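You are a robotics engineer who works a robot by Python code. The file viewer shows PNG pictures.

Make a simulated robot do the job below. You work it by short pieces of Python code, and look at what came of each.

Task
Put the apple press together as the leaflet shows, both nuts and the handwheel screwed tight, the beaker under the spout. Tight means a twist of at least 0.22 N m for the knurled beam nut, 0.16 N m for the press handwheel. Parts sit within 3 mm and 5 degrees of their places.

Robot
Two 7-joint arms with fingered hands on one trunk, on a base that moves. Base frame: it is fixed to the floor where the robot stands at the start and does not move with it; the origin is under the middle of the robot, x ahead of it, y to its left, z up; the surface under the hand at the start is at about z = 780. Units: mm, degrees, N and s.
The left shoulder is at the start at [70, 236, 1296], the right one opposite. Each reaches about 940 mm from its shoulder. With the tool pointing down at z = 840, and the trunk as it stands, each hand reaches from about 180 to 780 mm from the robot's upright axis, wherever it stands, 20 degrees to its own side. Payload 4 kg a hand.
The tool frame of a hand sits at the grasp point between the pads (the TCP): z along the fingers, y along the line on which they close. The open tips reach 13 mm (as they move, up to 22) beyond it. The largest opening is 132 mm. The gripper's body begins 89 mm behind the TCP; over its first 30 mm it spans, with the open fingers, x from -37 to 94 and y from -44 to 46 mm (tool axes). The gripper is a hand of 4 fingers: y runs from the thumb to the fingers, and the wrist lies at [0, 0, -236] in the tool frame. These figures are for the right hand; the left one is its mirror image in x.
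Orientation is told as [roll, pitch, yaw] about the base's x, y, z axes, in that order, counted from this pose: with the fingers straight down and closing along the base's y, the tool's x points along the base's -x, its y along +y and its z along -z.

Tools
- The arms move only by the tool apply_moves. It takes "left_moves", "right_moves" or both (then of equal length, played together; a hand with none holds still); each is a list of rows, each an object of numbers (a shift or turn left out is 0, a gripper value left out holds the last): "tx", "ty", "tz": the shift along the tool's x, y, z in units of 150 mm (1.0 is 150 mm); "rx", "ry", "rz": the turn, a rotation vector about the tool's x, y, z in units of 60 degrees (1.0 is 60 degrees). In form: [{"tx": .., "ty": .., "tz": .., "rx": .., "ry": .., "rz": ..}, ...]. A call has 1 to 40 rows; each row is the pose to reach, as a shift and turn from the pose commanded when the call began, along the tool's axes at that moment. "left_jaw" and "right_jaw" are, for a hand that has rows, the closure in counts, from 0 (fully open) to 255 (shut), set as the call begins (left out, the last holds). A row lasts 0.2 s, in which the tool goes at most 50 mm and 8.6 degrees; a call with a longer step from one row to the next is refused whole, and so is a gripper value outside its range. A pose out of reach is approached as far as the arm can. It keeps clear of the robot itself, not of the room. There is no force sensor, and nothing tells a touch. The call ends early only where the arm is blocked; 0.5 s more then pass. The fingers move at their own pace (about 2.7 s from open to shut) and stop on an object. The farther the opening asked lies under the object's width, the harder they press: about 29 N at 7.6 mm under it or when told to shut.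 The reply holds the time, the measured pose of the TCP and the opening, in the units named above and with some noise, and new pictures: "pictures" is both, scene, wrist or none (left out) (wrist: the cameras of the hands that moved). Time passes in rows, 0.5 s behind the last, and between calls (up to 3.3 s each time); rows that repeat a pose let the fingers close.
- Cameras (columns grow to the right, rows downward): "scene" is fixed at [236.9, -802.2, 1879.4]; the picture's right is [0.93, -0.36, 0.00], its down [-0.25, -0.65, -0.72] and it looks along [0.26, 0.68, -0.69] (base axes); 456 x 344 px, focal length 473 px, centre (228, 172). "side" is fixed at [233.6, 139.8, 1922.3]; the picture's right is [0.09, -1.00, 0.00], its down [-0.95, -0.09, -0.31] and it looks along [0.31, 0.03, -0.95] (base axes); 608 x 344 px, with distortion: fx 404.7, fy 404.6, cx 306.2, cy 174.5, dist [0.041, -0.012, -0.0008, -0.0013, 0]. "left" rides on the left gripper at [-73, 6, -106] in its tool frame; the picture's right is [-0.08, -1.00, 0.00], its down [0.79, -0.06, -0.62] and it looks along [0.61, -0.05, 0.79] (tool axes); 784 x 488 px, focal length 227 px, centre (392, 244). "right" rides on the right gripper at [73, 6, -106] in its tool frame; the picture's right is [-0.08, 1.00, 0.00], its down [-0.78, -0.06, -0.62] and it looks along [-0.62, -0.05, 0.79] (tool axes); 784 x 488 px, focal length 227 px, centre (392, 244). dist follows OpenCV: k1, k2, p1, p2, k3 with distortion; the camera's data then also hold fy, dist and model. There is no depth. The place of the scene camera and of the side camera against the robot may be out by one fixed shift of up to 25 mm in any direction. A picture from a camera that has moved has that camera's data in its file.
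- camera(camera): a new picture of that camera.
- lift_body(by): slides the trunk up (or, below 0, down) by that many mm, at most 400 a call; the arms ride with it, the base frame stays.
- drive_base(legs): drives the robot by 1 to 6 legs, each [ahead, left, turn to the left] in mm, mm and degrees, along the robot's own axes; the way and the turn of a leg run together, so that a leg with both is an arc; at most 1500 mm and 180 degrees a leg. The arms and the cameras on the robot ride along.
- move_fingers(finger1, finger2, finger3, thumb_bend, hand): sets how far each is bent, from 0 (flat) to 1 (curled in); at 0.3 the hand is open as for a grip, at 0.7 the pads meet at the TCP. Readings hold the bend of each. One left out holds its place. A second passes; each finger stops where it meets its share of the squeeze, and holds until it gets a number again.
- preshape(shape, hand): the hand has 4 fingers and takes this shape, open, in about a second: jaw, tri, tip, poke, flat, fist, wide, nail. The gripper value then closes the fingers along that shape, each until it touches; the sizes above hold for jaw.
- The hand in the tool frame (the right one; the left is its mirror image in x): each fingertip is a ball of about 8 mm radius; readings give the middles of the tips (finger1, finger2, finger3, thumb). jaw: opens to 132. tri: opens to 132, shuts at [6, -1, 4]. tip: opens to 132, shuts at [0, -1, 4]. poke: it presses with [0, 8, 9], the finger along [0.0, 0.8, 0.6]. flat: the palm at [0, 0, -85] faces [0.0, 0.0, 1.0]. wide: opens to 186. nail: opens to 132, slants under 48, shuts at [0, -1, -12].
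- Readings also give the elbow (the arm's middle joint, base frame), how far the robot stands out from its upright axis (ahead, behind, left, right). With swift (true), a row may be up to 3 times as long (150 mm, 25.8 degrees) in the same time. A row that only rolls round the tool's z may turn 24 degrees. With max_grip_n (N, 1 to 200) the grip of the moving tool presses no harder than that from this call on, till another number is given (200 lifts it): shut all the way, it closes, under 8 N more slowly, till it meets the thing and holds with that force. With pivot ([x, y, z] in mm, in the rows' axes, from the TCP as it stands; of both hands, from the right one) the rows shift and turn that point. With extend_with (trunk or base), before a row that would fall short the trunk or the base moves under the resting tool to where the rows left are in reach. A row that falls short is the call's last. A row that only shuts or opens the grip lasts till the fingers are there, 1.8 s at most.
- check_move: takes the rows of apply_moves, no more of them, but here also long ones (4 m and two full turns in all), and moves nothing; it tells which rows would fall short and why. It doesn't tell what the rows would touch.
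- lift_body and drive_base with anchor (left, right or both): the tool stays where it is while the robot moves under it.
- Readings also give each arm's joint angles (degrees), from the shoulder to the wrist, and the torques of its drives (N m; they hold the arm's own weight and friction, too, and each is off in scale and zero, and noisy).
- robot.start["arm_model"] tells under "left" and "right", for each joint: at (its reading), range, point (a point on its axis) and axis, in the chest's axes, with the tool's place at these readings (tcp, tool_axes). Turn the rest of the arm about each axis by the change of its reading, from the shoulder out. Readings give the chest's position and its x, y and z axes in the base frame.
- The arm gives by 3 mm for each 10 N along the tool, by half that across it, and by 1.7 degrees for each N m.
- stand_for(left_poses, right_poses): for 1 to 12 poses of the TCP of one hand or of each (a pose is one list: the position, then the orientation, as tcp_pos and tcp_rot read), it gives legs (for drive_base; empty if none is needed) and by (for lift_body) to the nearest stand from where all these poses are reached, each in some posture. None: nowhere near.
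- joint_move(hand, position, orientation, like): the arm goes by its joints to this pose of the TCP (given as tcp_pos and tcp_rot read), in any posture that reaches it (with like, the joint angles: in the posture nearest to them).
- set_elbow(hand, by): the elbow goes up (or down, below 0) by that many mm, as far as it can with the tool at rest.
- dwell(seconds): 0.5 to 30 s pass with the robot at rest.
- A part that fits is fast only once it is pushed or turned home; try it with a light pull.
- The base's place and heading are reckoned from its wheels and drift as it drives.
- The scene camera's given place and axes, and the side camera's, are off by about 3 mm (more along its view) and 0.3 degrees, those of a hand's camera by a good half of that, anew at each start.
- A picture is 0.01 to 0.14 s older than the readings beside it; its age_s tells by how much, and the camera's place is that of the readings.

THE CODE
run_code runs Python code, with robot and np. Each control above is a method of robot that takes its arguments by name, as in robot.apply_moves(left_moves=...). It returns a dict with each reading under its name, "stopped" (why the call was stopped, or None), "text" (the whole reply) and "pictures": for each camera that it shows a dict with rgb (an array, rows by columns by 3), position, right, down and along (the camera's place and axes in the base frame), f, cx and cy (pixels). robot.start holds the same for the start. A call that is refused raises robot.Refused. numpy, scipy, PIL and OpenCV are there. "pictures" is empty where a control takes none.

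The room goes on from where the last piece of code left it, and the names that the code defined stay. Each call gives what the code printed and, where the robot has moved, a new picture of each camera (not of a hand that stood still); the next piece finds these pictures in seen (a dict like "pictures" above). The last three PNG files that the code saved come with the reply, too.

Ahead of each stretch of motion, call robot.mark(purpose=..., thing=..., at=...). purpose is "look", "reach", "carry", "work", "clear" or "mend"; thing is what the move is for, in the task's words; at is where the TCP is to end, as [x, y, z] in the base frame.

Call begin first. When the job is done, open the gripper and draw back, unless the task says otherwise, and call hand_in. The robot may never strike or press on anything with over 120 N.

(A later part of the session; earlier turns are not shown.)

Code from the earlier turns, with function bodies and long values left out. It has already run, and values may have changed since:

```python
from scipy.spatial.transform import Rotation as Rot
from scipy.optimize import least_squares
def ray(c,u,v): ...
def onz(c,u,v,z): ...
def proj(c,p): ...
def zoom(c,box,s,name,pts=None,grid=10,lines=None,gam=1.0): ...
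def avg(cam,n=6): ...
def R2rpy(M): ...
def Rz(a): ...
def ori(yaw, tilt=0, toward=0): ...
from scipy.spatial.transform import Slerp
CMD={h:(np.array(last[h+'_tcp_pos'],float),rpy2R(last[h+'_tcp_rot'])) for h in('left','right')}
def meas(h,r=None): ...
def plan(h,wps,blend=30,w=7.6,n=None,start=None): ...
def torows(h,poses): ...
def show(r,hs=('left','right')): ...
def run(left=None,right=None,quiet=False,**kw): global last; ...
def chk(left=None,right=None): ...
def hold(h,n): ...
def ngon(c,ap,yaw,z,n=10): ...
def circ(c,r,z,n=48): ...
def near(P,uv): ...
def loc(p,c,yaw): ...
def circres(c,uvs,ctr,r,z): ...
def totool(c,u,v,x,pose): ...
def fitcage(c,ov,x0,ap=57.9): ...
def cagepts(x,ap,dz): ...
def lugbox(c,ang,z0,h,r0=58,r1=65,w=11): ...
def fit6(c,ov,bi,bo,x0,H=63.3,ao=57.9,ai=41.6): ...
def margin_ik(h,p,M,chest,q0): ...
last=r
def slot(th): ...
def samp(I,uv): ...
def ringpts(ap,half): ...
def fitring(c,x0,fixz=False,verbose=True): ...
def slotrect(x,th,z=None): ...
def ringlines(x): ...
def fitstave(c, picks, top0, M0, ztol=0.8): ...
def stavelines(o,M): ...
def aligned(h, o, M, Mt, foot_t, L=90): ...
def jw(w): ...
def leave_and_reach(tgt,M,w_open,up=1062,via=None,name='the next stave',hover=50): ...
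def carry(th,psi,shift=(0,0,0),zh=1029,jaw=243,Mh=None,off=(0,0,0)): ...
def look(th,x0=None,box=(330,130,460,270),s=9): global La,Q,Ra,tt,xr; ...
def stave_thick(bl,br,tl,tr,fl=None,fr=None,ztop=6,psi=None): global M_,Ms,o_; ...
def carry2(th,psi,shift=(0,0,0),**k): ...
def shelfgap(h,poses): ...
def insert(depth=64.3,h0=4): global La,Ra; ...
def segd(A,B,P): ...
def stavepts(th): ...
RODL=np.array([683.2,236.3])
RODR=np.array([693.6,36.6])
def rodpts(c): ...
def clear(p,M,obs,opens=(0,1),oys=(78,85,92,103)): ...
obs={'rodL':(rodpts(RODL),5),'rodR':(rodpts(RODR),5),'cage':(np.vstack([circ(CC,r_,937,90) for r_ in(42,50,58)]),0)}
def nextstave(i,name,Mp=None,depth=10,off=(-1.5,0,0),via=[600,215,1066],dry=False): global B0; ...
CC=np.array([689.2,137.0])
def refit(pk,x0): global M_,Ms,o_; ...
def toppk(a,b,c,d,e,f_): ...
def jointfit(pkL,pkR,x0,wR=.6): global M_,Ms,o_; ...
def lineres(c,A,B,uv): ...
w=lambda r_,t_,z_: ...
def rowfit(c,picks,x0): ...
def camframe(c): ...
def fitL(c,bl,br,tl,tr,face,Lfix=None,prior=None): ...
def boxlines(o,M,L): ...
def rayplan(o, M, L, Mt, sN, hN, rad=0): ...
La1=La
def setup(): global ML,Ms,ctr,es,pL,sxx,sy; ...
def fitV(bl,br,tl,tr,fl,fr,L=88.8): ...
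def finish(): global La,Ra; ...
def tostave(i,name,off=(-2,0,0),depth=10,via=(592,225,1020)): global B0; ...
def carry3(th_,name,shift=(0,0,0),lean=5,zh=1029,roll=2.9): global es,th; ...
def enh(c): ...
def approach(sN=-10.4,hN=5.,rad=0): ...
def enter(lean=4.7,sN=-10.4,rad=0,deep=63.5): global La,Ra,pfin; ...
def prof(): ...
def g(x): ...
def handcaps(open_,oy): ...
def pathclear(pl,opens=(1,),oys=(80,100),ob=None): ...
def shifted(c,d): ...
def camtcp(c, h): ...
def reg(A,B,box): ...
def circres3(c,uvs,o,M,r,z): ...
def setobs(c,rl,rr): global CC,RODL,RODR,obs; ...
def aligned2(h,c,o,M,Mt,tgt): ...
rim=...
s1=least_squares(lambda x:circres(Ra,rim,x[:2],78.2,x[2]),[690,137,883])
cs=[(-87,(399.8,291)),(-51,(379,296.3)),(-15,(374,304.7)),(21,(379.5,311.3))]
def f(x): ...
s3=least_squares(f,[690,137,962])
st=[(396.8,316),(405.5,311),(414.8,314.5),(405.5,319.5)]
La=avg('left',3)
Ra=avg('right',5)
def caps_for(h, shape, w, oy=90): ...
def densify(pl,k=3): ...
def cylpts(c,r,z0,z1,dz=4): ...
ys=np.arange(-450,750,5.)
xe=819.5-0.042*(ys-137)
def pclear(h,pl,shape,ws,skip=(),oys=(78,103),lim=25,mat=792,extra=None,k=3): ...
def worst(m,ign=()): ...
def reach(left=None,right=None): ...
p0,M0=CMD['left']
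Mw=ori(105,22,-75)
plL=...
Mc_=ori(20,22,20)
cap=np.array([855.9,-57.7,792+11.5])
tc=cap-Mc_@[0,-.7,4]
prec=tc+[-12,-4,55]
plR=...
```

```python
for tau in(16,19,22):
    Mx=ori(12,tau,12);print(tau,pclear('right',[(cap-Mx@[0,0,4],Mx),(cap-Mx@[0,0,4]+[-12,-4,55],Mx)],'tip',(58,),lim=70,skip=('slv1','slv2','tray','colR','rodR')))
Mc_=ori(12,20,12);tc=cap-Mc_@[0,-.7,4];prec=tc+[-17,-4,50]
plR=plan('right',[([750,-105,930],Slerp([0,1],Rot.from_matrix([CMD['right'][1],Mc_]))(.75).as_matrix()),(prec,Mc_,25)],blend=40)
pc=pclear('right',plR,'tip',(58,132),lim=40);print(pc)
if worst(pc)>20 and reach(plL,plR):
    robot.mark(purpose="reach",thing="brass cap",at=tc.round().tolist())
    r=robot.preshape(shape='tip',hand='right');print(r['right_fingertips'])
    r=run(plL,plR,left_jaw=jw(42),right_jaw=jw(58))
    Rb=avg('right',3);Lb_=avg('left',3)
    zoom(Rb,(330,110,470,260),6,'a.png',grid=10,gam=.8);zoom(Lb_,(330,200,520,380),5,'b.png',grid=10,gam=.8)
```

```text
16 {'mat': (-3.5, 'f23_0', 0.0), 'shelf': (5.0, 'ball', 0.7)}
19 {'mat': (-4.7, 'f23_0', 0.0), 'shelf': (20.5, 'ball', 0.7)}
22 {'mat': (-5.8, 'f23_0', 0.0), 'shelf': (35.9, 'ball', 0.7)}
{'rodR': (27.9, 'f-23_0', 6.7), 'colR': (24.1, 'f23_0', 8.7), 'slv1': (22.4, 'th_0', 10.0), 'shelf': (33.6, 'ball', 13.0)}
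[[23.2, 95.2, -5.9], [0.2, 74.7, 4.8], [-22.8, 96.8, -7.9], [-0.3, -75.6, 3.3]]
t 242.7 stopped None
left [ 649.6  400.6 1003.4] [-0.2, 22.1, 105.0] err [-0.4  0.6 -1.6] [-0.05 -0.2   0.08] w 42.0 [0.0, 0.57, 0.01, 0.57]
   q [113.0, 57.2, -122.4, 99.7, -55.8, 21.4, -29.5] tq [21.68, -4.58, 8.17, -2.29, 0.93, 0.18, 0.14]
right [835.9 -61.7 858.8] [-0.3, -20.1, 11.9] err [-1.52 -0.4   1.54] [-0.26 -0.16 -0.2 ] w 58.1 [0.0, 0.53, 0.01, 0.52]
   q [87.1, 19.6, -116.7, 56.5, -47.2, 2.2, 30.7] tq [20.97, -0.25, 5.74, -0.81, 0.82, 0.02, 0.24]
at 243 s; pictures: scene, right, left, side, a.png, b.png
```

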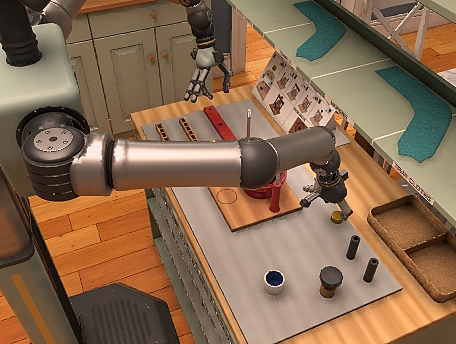

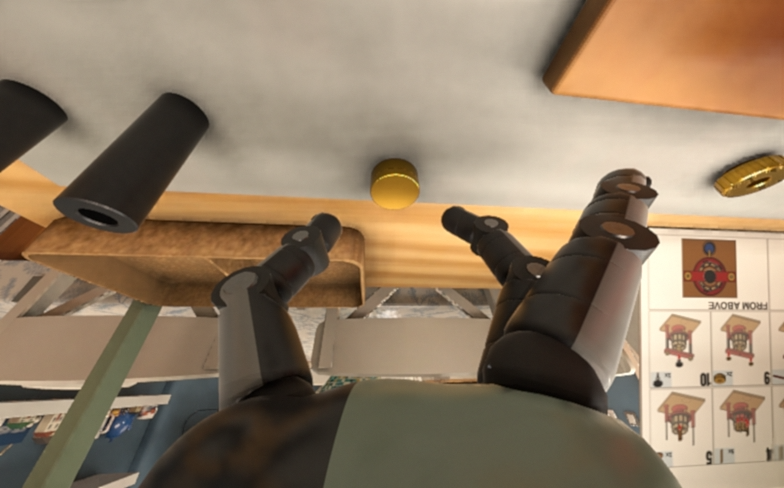

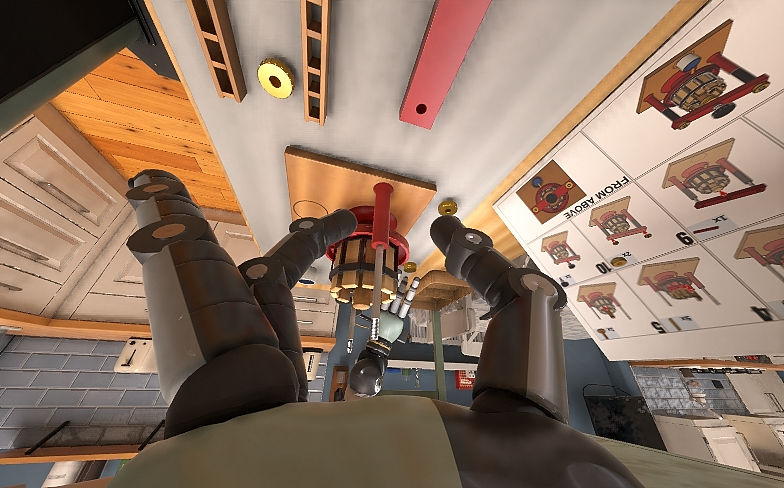

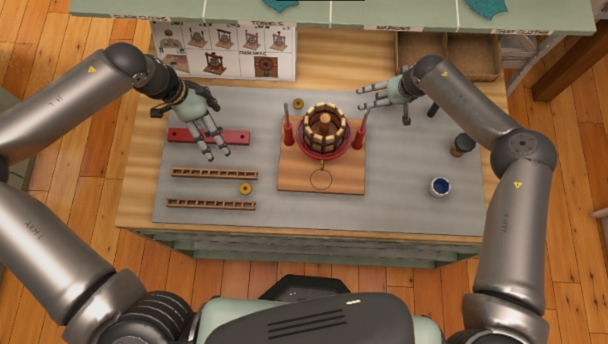

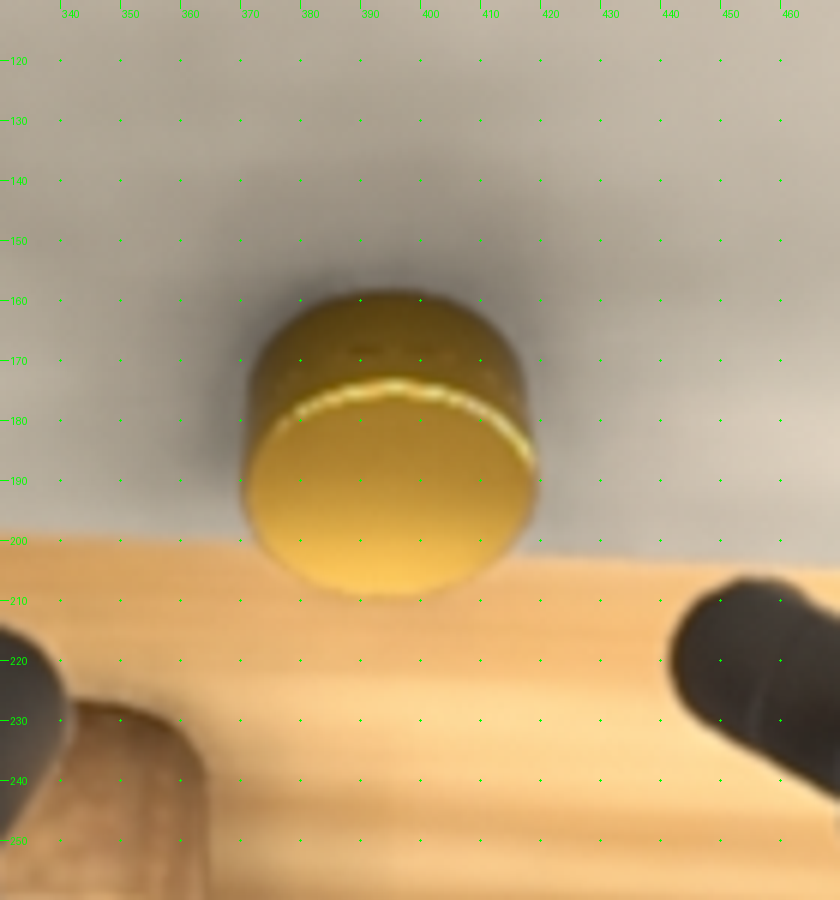

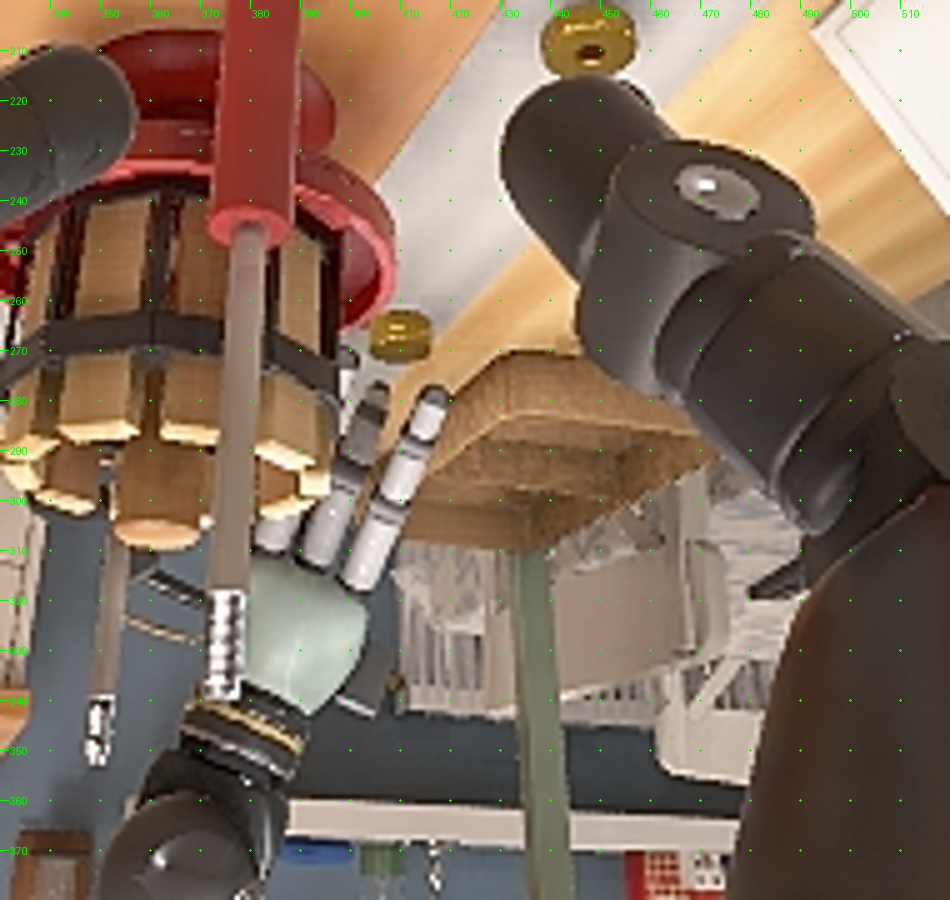

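```python
zoom(La1,(222,118,268,160),16,'a.png',grid=5,gam=.8)
zoom(Lb_,(395,255,425,280),24,'b.png',grid=5,gam=.8)
zoom(Rb,(280,190,520,260),5,'c.png',grid=10,gam=.7,pts=[meas('right')[0]+meas('right')[1]@np.array(t) for t in last['right_fingertips']])
print(last['right_fingertips'])
```

```text
[[23.0, 103.1, -13.1], [-0.2, 37.0, 4.4], [-22.8, 103.1, -13.6], [-0.1, -39.3, 4.8]]
at 243 s; pictures: a.png, b.png, c.png
```

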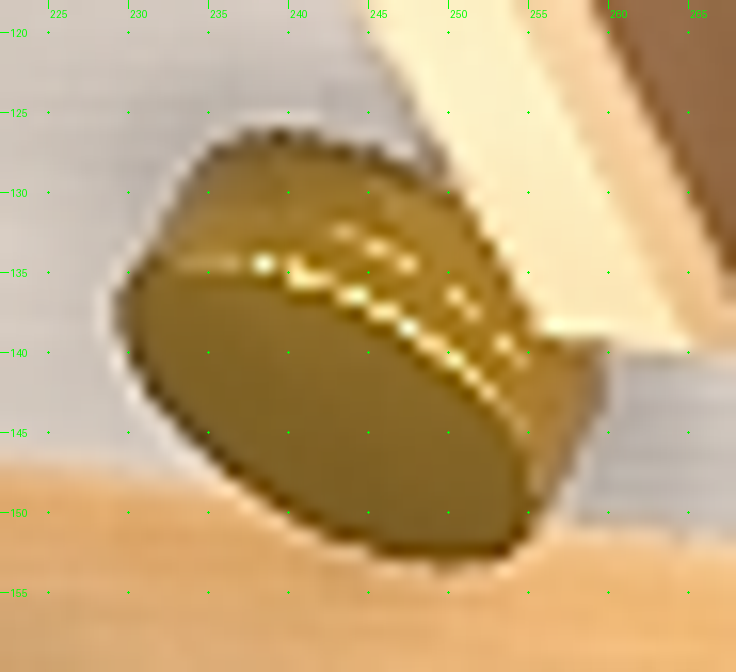

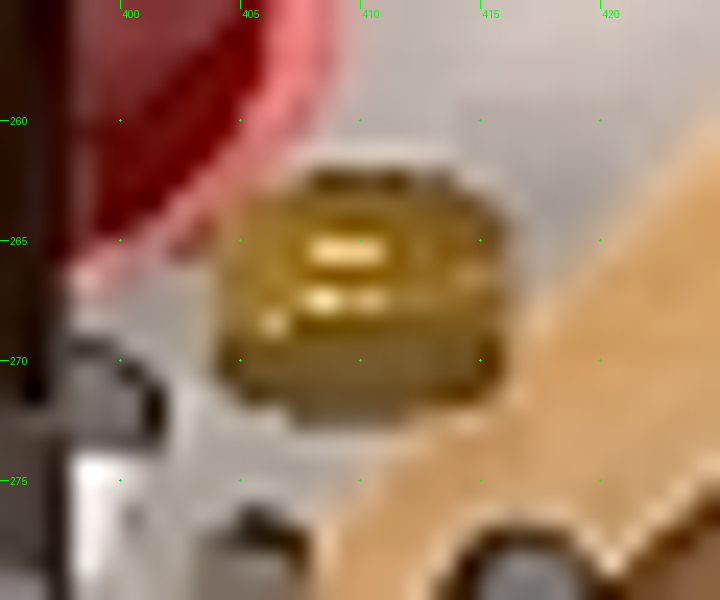

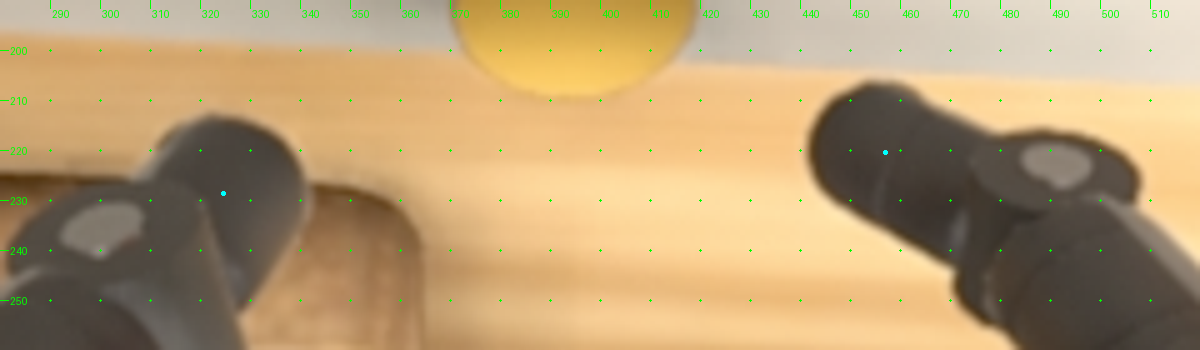

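```python
R_top=[(370.3,191),(378,179.5),(395,173.5),(412,179.5),(419.5,191),(412,204),(395,209.5),(378,204.3)]
R_bot=[(371.5,174),(380,161.8),(395,158),(410,162.5),(417.5,174)]
A_top=[(229.2,137.5),(238,134.2),(248,138.2),(255.3,148),(250,153.3),(240,150.2),(232.5,144)]
A_bot=[(235,127.3),(240,126),(248,128.8),(259.8,141)]
B_top=[(403.8,270),(410,272.7),(416,270)];B_bot=[(410,262),(405,263.7),(415.5,264)]
def f(x):
    c=x[:2];z0,z1,R=x[2:5];a=shifted(La1,x[5:11]);b=shifted(Lb_,x[11:17]);d=Rb
    return np.r_[circres(d,R_top,c,R,z1),circres(d,R_bot,c,R,z0),circres(a,A_top,c,R,z1),circres(a,A_bot,c,R,z0),circres(b,B_top,c,R,z1),circres(b,B_bot,c,R,z0),x[5:8]/5,x[8:11]/.8,x[11:14]/5,x[14:17]/.8]
s_=least_squares(f,np.r_[856,-58,792,808,19,np.zeros(12)]);print(s_.x,np.sqrt(np.mean(s_.fun[:-12]**2)));CAP=s_.x[:5]
for R in (17.5,18,18.5,19):
    s2=least_squares(lambda x:np.r_[circres(Rb,R_top,x[:2],R,x[3]),circres(Rb,R_bot,x[:2],R,x[2])],[856,-58,792,808]);print(R,s2.x,np.sqrt(np.mean(s2.fun**2)))
print(camtcp(Rb,'right')-CMD['right'][0])
```

```text
[857.94 -55.31 792.35 809.53  18.46   0.51  -0.21  -0.19  -0.02  -0.04   0.03  -0.23   0.34  -0.44   0.14   0.07  -0.02] 0.2714790897089758
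17.5 [851.5  -56.45 799.67 815.91] 0.30919700897672386
18 [854.86 -55.85 795.87 812.57] 0.30919700897674207
18.5 [858.22 -55.26 792.07 809.23] 0.3091970089767291
19 [861.58 -54.66 788.26 805.89] 0.3091970089767282
[ 0.45 -0.77  1.12]
at 243 s; pictures: none, as the robot has not moved
```

```python
dl=CMD['right'][0]-camtcp(Rb,'right')
tc=np.r_[CAP[:2],CAP[2]+11.0]+dl-Mc_@[0,-1,4.4]
pl=plan('right',[(tc+[-5,-1,20],Mc_,20),(tc,Mc_,10)],blend=8)
print(pclear('right',pl,'tip',(50,),oys=(103,),lim=30))
r=run(right=pl,right_jaw=jw(49))
R1=avg('right',3)
zoom(R1,(320,170,470,280),7,'a.png',grid=10,gam=.8);print(r['right_fingertips'])
```

```text
{'shelf': (26.6, 'ball', 2.0), 'mat': (1.9, 'th_0', 4.0)}
t 244.3 stopped None
right [855.5 -54.7 807.7] [-0.2, -20.1, 11.9] err [-0.31 -0.83  1.33] [-0.16 -0.14 -0.17] w 49.1 [0.0, 0.55, 0.02, 0.55]
   q [79.8, 11.1, -118.6, 38.7, -43.2, 7.8, 26.3] tq [21.16, -0.61, 4.16, -1.58, 0.59, -0.16, 0.3]
[[23.0, 103.1, -13.1], [0.3, 33.4, 4.5], [-22.4, 101.8, -12.8], [0.1, -34.1, 4.3]]
at 244 s; pictures: scene, right, side, a.png
```

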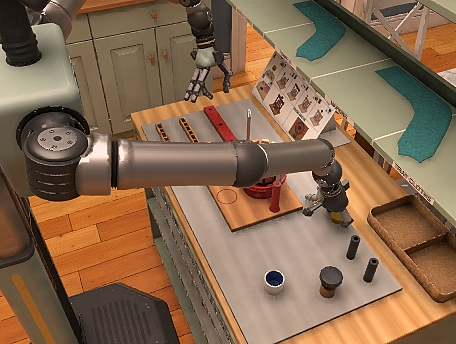

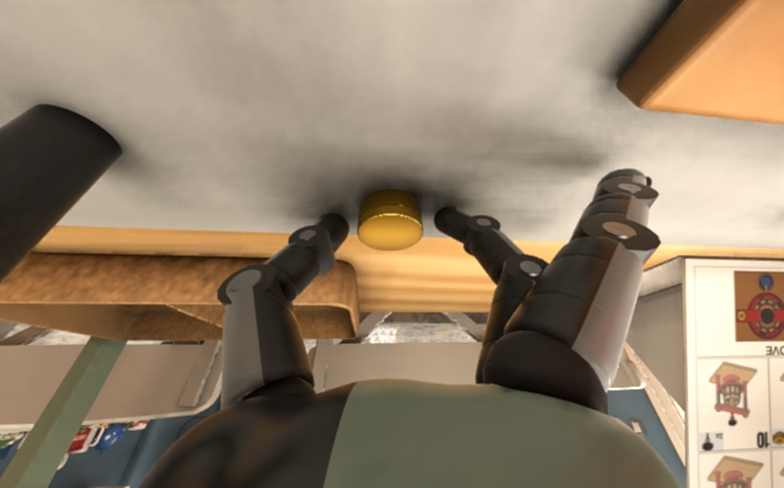

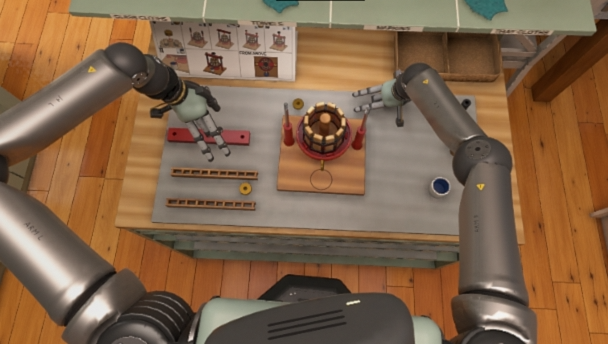

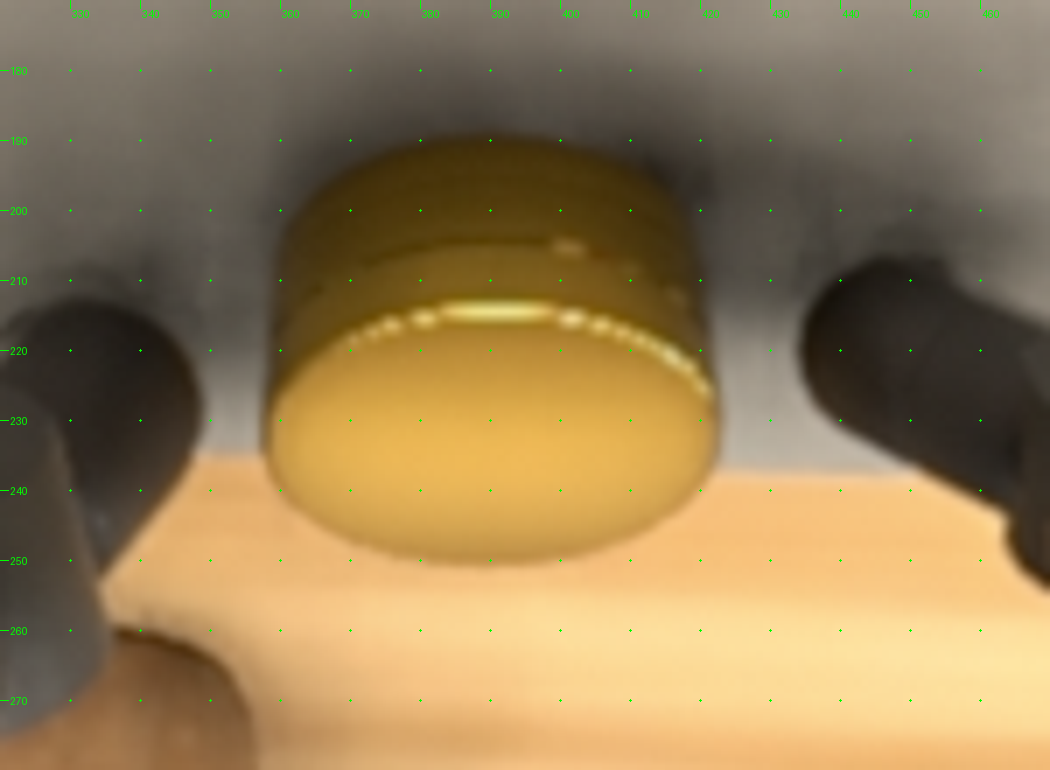

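```python
S_top=[(357.3,233),(366,220.3),(390,213.5),(413,219.5),(423,232),(413,245.3),(390,251),(368,246)]
S_bot=[(359.5,208),(370,194),(390,189),(410,194),(419.5,208)]
S_seam=[(372,207),(390,204.3),(402,205.3)]
def f(x):
    c=x[:2];z0,z1,R=x[2:5];b=shifted(Rb,np.r_[x[5:8],0,0,0])
    return np.r_[circres(R1,S_top,c,R,z1),circres(R1,S_bot,c,R,z0),circres(b,R_top,c,R,z1),circres(b,R_bot,c,R,z0),x[5:8]/3,circres(R1,S_seam,c,R,x[8])]
s_=least_squares(f,np.r_[856,-58,792,808,19,0,0,0,803]);print(s_.x,np.sqrt(np.mean(s_.fun**2)))
for R in (18,18.5,19):
    s2=least_squares(lambda x:np.r_[circres(R1,S_top,x[:2],R,x[3]),circres(R1,S_bot,x[:2],R,x[2])],[856,-58,792,808])
    tips=camtcp(R1,'right')+meas('right')[1]@[0,-.5,4.4];print(R,s2.x,'tips rel bottom centre',Rz(-12)@(tips-s2.x[:3]))
```

```text
[860.42 -54.69 789.55 807.13  18.8    0.02   0.17   0.03 800.38] 0.2860428908754554
18 [855.89 -55.32 793.33 810.23] tips rel bottom centre [ 1.93 -0.16  9.4 ]
18.5 [858.77 -54.91 790.89 808.26] tips rel bottom centre [-0.97  0.03 11.85]
19 [861.65 -54.49 788.44 806.29] tips rel bottom centre [-3.87  0.22 14.29]
at 244 s; pictures: none, as the robot has not moved
```

```python
p0=CMD['right'][0]+Rz(12)@[1.5,0,-1.5]
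r=run(right=[(p0,Mc_)]*4+[(p0+[-1,0,5],Mc_),(p0+[-3,0,14],Mc_),(p0+[-5,0,22],Mc_)],right_jaw=jw(28),max_grip_n=15)
R1=avg('right',3)
zoom(R1,(320,170,470,280),7,'a.png',grid=10,gam=.8);print(r['right_fingertips'])
```

```text
t 246.7 stopped None
right [850.  -54.3 828.6] [-0.3, -20.1, 11.9] err [-2.28 -0.74  1.73] [-0.26 -0.16 -0.2 ] w 33.2 [0.24, 0.61, 0.27, 0.6]
   q [82.6, 14.2, -116.9, 45.5, -45.3, 5.0, 27.5] tq [22.35, -1.62, 5.54, -1.49, 0.88, -0.07, 0.21]
[[23.4, 79.8, 2.7], [0.3, 22.7, 5.4], [-23.2, 76.8, 3.1], [-0.4, -26.1, 3.5]]
at 247 s; pictures: scene, right, side, a.png
```

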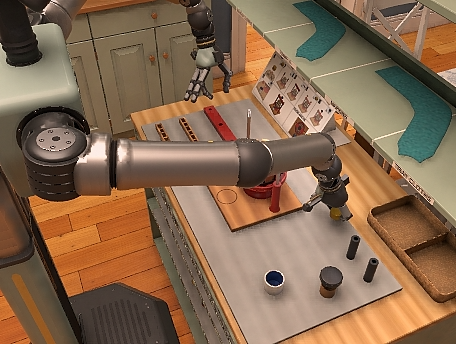

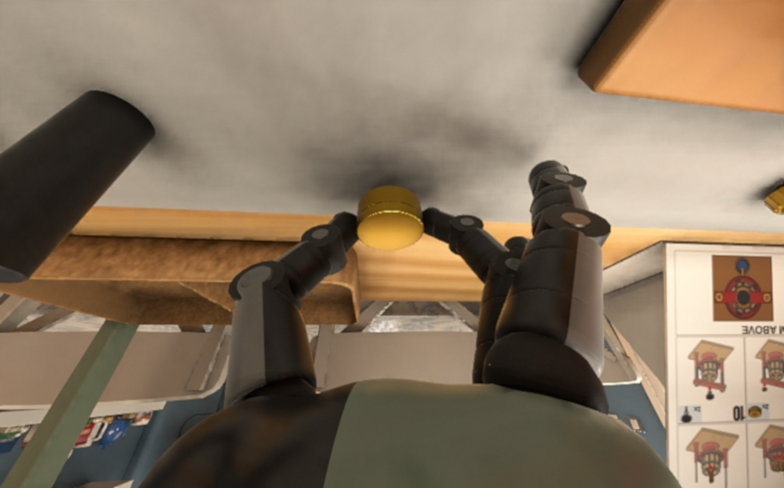

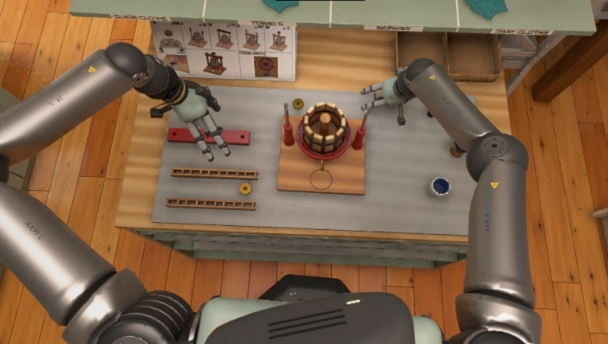

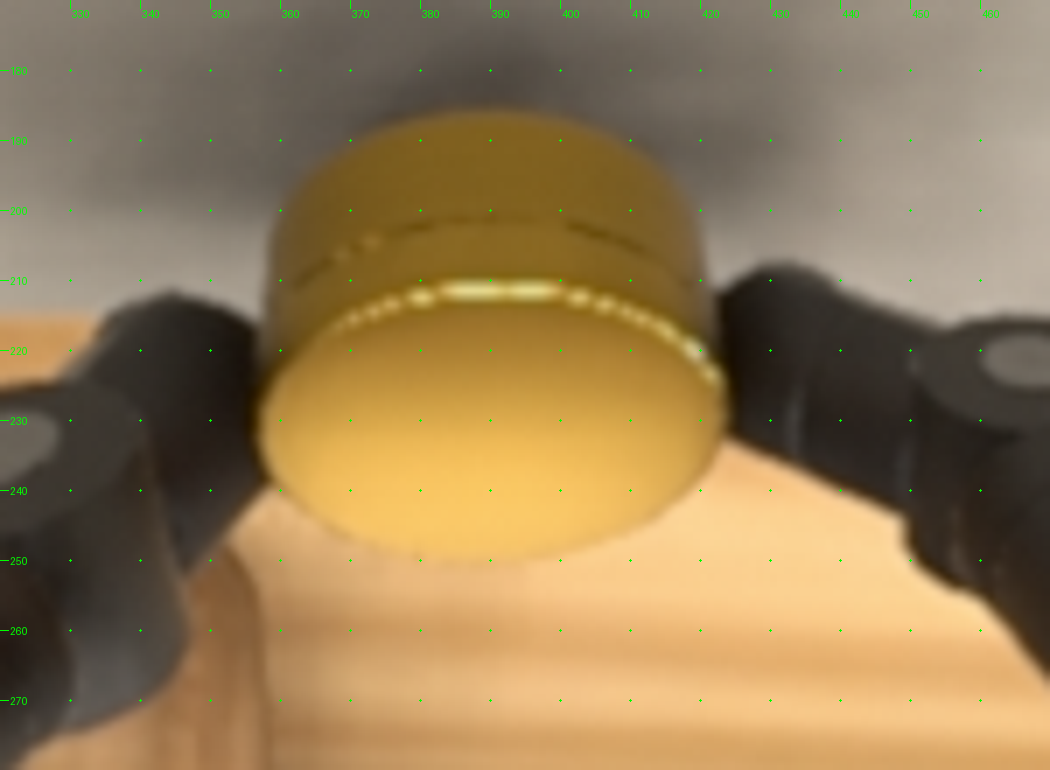

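```python
T_top=[(356.7,231),(366,217.3),(390,210.3),(413,216.3),(424,230),(413,244),(390,250.5),(368,245)]
T_bot=[(358.7,205),(370,190.3),(390,185.2),(410,190.3),(420,205)]
RC=18.65;HC=17.5
def fitcap(c,top,bot,x0):
    def f(x):
        M=Rot.from_rotvec(np.radians([x[3],x[4],0])).as_matrix();o=x[:3]
        return np.r_[circres3(c,top,o,M,RC,HC),circres3(c,bot,o,M,RC,0)]
    s_=least_squares(f,np.r_[x0,0,0]);x=s_.x;print('cap',x,np.sqrt(np.mean(s_.fun**2)))
    return x[:3],Rot.from_rotvec(np.radians([x[3],x[4],0])).as_matrix()
oc,Mcap=fitcap(R1,T_top,T_bot,[852,-54,812])
pm=camtcp(R1,'right');Mm=meas('right')[1];oc_t=Mm.T@(oc-pm);Mcap_t=Mm.T@Mcap;print(oc_t)
p0,M0=CMD['right'];Me=Rz(36)@Mcap.T@M0
e=np.r_[690.5,135.5,993]-Me@oc_t
sl=Slerp([0,1],Rot.from_matrix([M0,Me]))
pl=plan('right',[([815,-40,925],M0),([778,20,1025],sl(.3).as_matrix()),([745,105,1030],sl(.8).as_matrix()),(e+[4,-2,14],Me),(e,Me,14)],blend=30)
pc=pclear('right',pl,'tip',(36,),lim=35);print(len(pl),pc,e,R2rpy(Me))
print(pclear('right',[(e-[0,0,26],Me)],'tip',(36,48),lim=25,skip=('stem',)))
if worst(pc,('mat',))>12 and reach(right=pl):
    robot.mark(purpose="carry",thing="brass cap onto the stem",at=(e-[0,0,25]).round().tolist())
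    r=run(right=pl+[pl[-1]])
    Ra=avg('right',3);La=avg('left',4)
    zoom(Ra,(290,100,490,280),5,'a.png',grid=10,gam=.8);zoom(La,(325,270,405,340),11,'b.png',grid=5,gam=.8);print(r['right_fingertips'])
```

```text
cap [852.01 -55.58 811.48  -0.1   -0.91] 0.38211408097524235
[ 5.42 -0.43 14.62]
13 {'mat': (25.9, 'f23_0', 0.0), 'shelf': (25.1, 'ball', 0.0), 'cage': (29.3, 'f23_0', 3.7), 's-51': (17.8, 'f23_0', 4.0), 's-15': (26.6, 'f23_0', 4.3), 'rodR': (20.0, 'f23_2', 4.7), 's-87': (31.5, 'f23_0', 4.3), 'stem': (19.3, 'th_0', 12.0), 'rodL': (26.5, 'f-23_0', 8.7)} [ 690.45  135.98 1008.59] [  0.3  -19.13  47.9 ]
{'s-87': (22.4, 'th_0', 0.0), 's-51': (11.9, 'th_0', 0.0), 's-15': (13.6, 'th_0', 0.0), 's93': (20.8, 'f2_0', 0.0), 's129': (12.5, 'f2_0', 0.0), 's165': (16.2, 'f2_0', 0.0)}
t 250.5 stopped None
right [ 688.5  135.1 1008.6] [0.0, -18.9, 47.7] err [-1.95 -0.88  0.01] [-0.36 -0.06 -0.3 ] w 33.0 [0.24, 0.61, 0.26, 0.6]
   q [103.7, 17.4, -107.9, 91.7, -58.8, 3.7, 28.7] tq [18.51, 0.54, 9.08, -1.35, 0.9, -0.12, 0.17]
[[21.9, 79.1, 4.8], [0.3, 22.7, 5.4], [-23.2, 77.2, 2.6], [-0.4, -26.1, 3.5]]
at 250 s; pictures: scene, right, side, a.png, b.png
```

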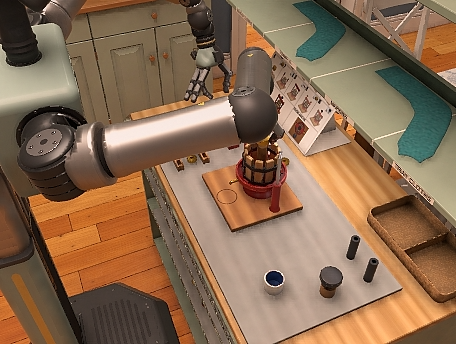

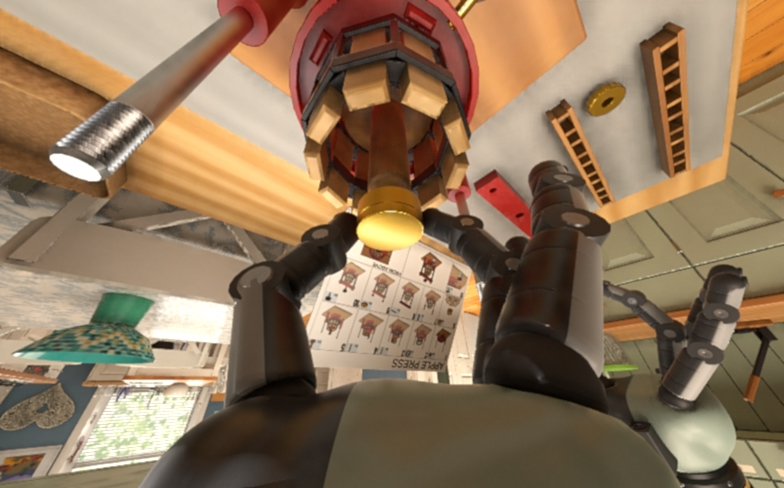

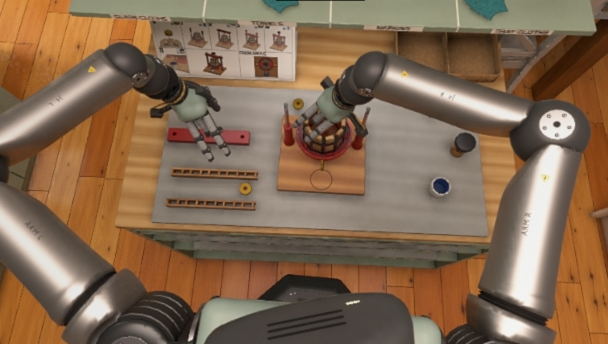

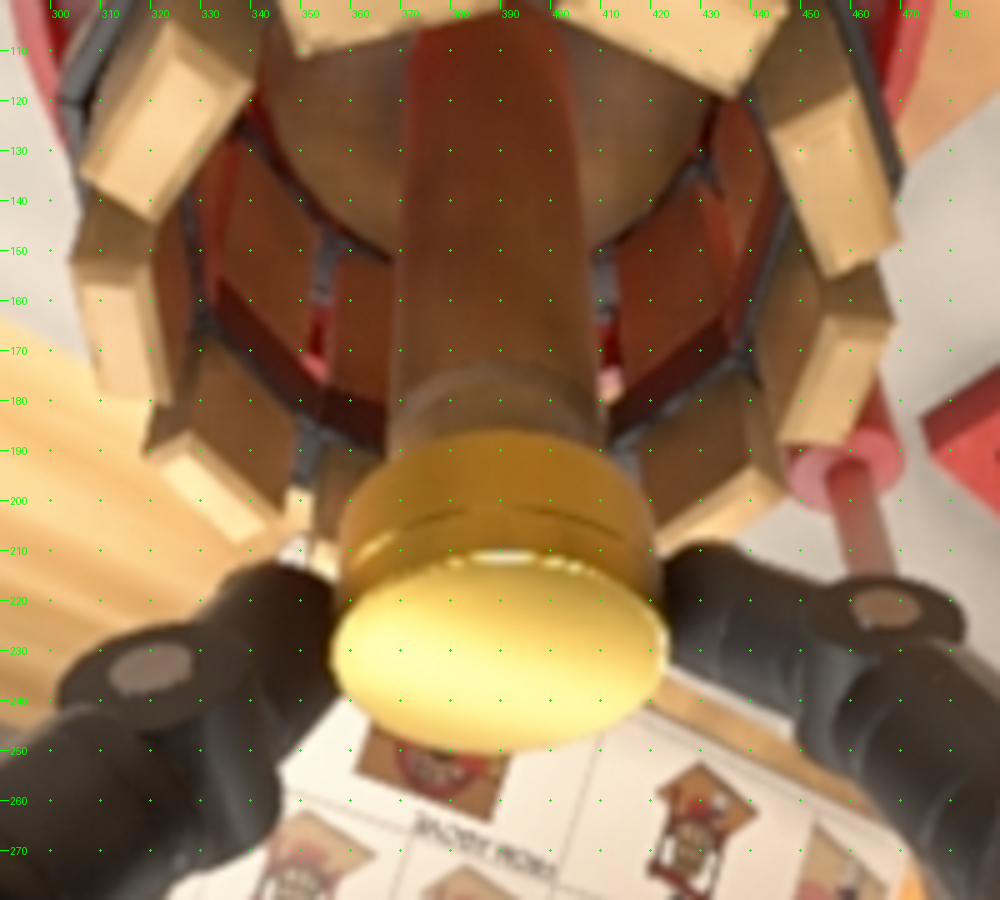

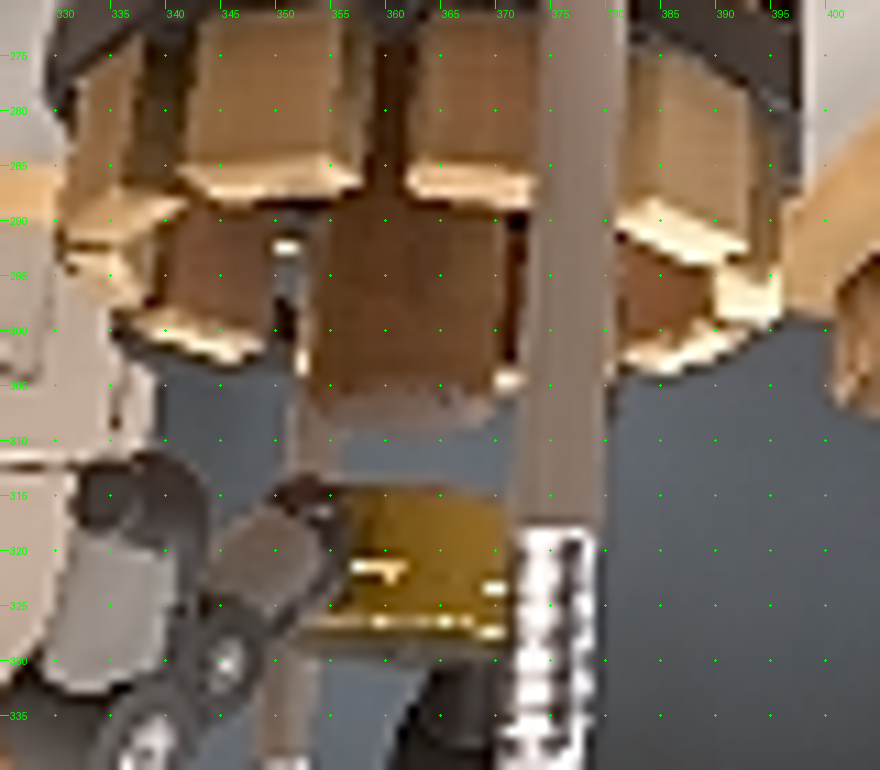

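```python
zoom(Ra,(295,55,480,215),6.5,'a.png',grid=10,gam=.7)
zoom(Ra,(360,150,420,200),18,'b.png',grid=5,gam=.5)
I=Ra['rgb']
for v in (125,140,160,175,182): print(v,I[v,362:376,0].round().astype(int),I[v,400:416,0].round().astype(int))
```

```text
125 [84 81 80 76 73 70 71 74 83 92 91 86 81 80] [ 79  80  84  90  99 102  98  94  94  96  99 100  99  97  96  96]
140 [ 98  98  98  99 100 101 104 103  91  80  74  72  70  72] [ 82  81  81  82  82  87  98 108 107 106 104 102  99  93  87  85]
160 [81 81 82 81 82 82 86 93 90 84 82 83 84 85] [78 78 80 81 84 87 89 90 91 85 75 68 73 79 80 82]
175 [79 78 79 79 78 83 93 91 84 78 78 79 83 89] [ 72  71  71  71  70  71  73  75  83 119 167 190 188 153 101  81]
182 [ 39  39  40  41  42  62  87  92  96 101 105 104  99  95] [85 85 84 82 77 70 63 60 62 80 97 69 36 32 34 34]
at 250 s; pictures: a.png, b.png
```

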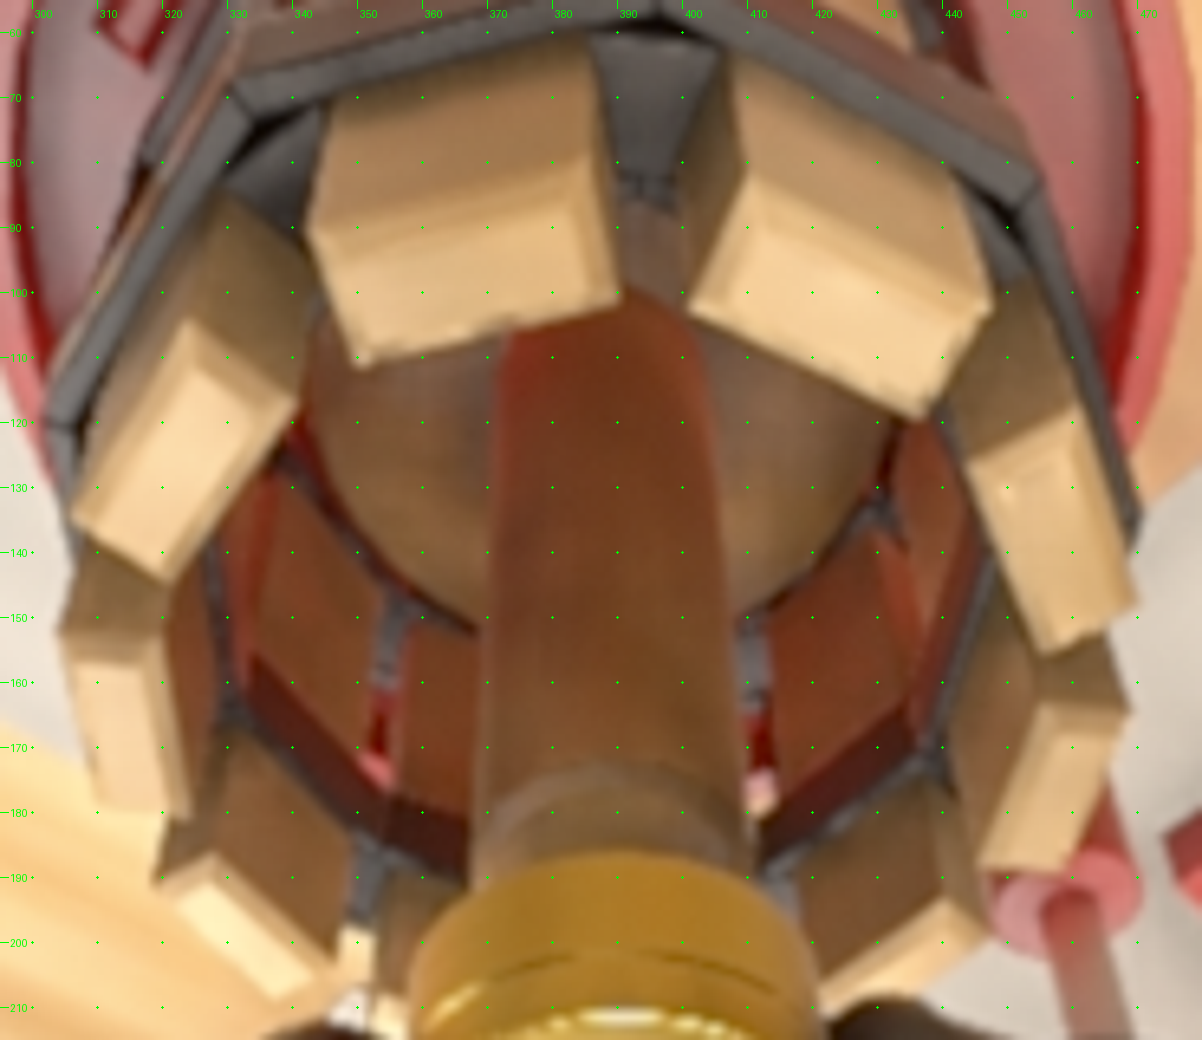

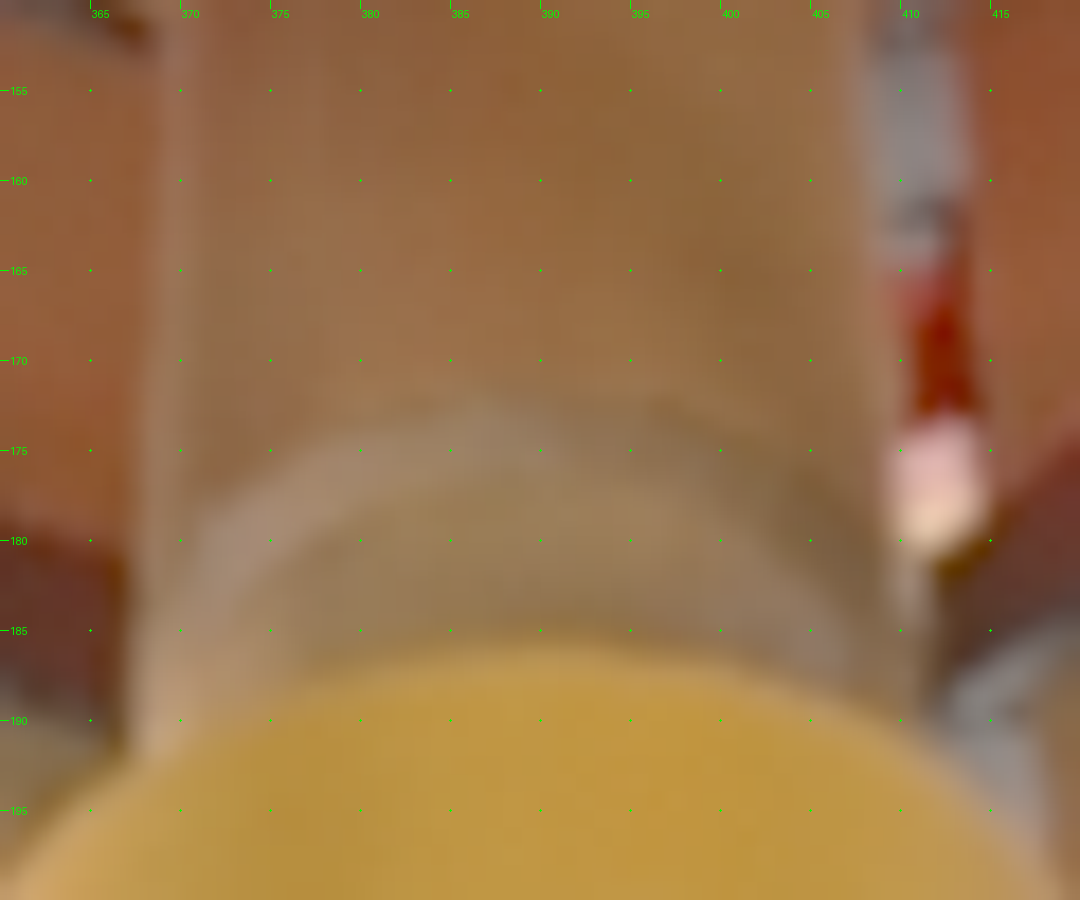

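```python
def stavefit(c,pts,x0=(690,135.5,960,-1.8)):
    # pts: image points of stave-top corners; each is matched to the nearest model corner
    x=np.array(x0,float)
    mod=[(t,a,b) for t in range(21,381,36) for a in(-1,1) for b in(-1,1)]
    P=lambda x:np.array([Rz(t+x[3])@[49.3+5*a,11*b,0]+x[:3] for t,a,b in mod])
    for it in range(3):
        U=proj(c,P(x));idx=[np.argmin(((U-u)**2).sum(1)) for u in np.array(pts)]
        s_=least_squares(lambda x:(proj(c,P(x)[idx])-np.array(pts)).ravel(),x,loss='soft_l1');x=s_.x
    print('basket',x,'rms %.2f'%np.sqrt(np.mean(s_.fun**2)));return x
pts=[(342,90),(385,79),(390.5,101),(350,112),(410,81.5),(447.5,101.5),(437,119.7),(401,102.3),(324,103.7),(341,116),(320.5,145),(305.7,134.5),(460.5,117),(443.5,126),(457,156),(470,147.5),(303.7,152.5),(320,151.8),(324,180.5),(469,164.5),(454,162),(445,188.7),(440.5,193),(447.5,199),(328,186),(318.3,191)]
xb=stavefit(Ra,pts)
def cylsil(c,uvs,o,M,r):
    # pixel distance of points from the silhouette of a cylinder (axis through o along M[:,2])
    out=[];ax=M[:,2]
    for u,v in uvs:
        p,d=ray(c,u,v);n=np.cross(d,ax);n/=np.linalg.norm(n);dist=abs((p-o)@n)
        t=np.linalg.lstsq(np.c_[d,-ax],o-p,rcond=None)[0][0];out.append((dist-r)*227/(t*(d@c['along'])))
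    return np.array(out)
sil=[(370.3,140),(368.4,160),(367.3,175),(367,184),(405.8,140),(407.9,160),(409.3,175),(411,184),(404,125)]
ch=[(389,172.2),(380,174),(372,179),(398,173.3),(406,178.5)];tp=[(389,176.4),(380,178.2),(373,183.3),(398,177.6),(405,183)]
disc=[(343,118),(346,130),(356,145),(366,151.3),(412,148.5),(424,138),(431,124)]
def f(x):
    c=x[:2];return np.r_[cylsil(Ra,sil,np.r_[c,x[2]],np.eye(3),x[3]),circres(Ra,ch,c,x[3],x[2]-1.3),circres(Ra,tp,c,x[3]-1.3,x[2]),circres(Ra,disc,c,38.3,x[2]-89.7),(x[3]-13.5)/.15]
s_=least_squares(f,[690,135,978,13.5]);xs=s_.x;print('stem',xs,s_.fun.round(1),'rel basket',xs[:3]-xb[:3]-[0,0,2])
oc,Mcap=fitcap(Ra,[(u,v+.1) for u,v in T_top],[(u,v+.5) for u,v in T_bot],[690,135,992])
print('cap-stem',Rz(-48)@(oc-xs[:3]))
# left camera: gap in height
a=onz(La,361,306.4,xs[2]);print('left cam stem',a)
for z in(990,992,994): print(z,proj(La,circ(a,RC,z))[:,1].min(),proj(La,circ(a,RC,z+HC))[:,1].max())
```

```text
basket [692.18 135.48 957.01  -1.6 ] rms 0.66
stem [689.3  133.59 980.23  13.58] [-0.6  0.4  0.7  0.6 -0.1 -0.  -0.1  0.7 -0.4  0.7  0.5  0.2  1.   0.3 -0.1 -0.2 -0.5  0.1 -0.6 -1.2  0.1  1.4  0.9  0.3  0.9  0.5  0.6] rel basket [-2.88 -1.89 21.21]
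cap [691.12 135.35 992.4   -0.1    0.04] 0.34462772691312804
cap-stem [ 2.53 -0.17 12.17]
left cam stem [688.31 137.   980.23]
990 309.62907087006636 326.1928924180563
992 310.9547891132075 327.4798219299432
994 312.2881784398186 328.77372744185175
at 250 s; pictures: none, as the robot has not moved
```

```python
p0,M0=CMD['right'];p1=p0+Rz(48)@[1.1,.15,0]
pl=plan('right',[(p1+[0,0,-8],M0,8),(p1+[0,0,-20],M0,5),(p1+[0,0,-28.3],M0,5)],blend=1)
r=run(right=pl)
Ra=avg('right',3);La=avg('left',4)
zoom(Ra,(290,100,490,280),5,'a.png',grid=10,gam=.8);zoom(La,(325,270,405,340),11,'b.png',grid=5,gam=.8);print(r['right_fingertips'])
```

```text
t 252.0 stopped None
right [690.1 136.5 982.6] [0.0, -19.1, 47.7] err [-0.98 -0.4   2.31] [-0.21 -0.2  -0.3 ] w 33.0 [0.24, 0.61, 0.26, 0.6]
   q [101.0, 16.9, -109.0, 90.6, -57.0, 1.6, 27.6] tq [17.26, 0.4, 7.87, -0.67, 0.58, -0.06, 0.23]
[[21.9, 79.1, 4.8], [0.3, 22.7, 5.4], [-23.2, 77.2, 2.6], [-0.4, -26.1, 3.5]]
at 252 s; pictures: scene, right, side, a.png, b.png
```

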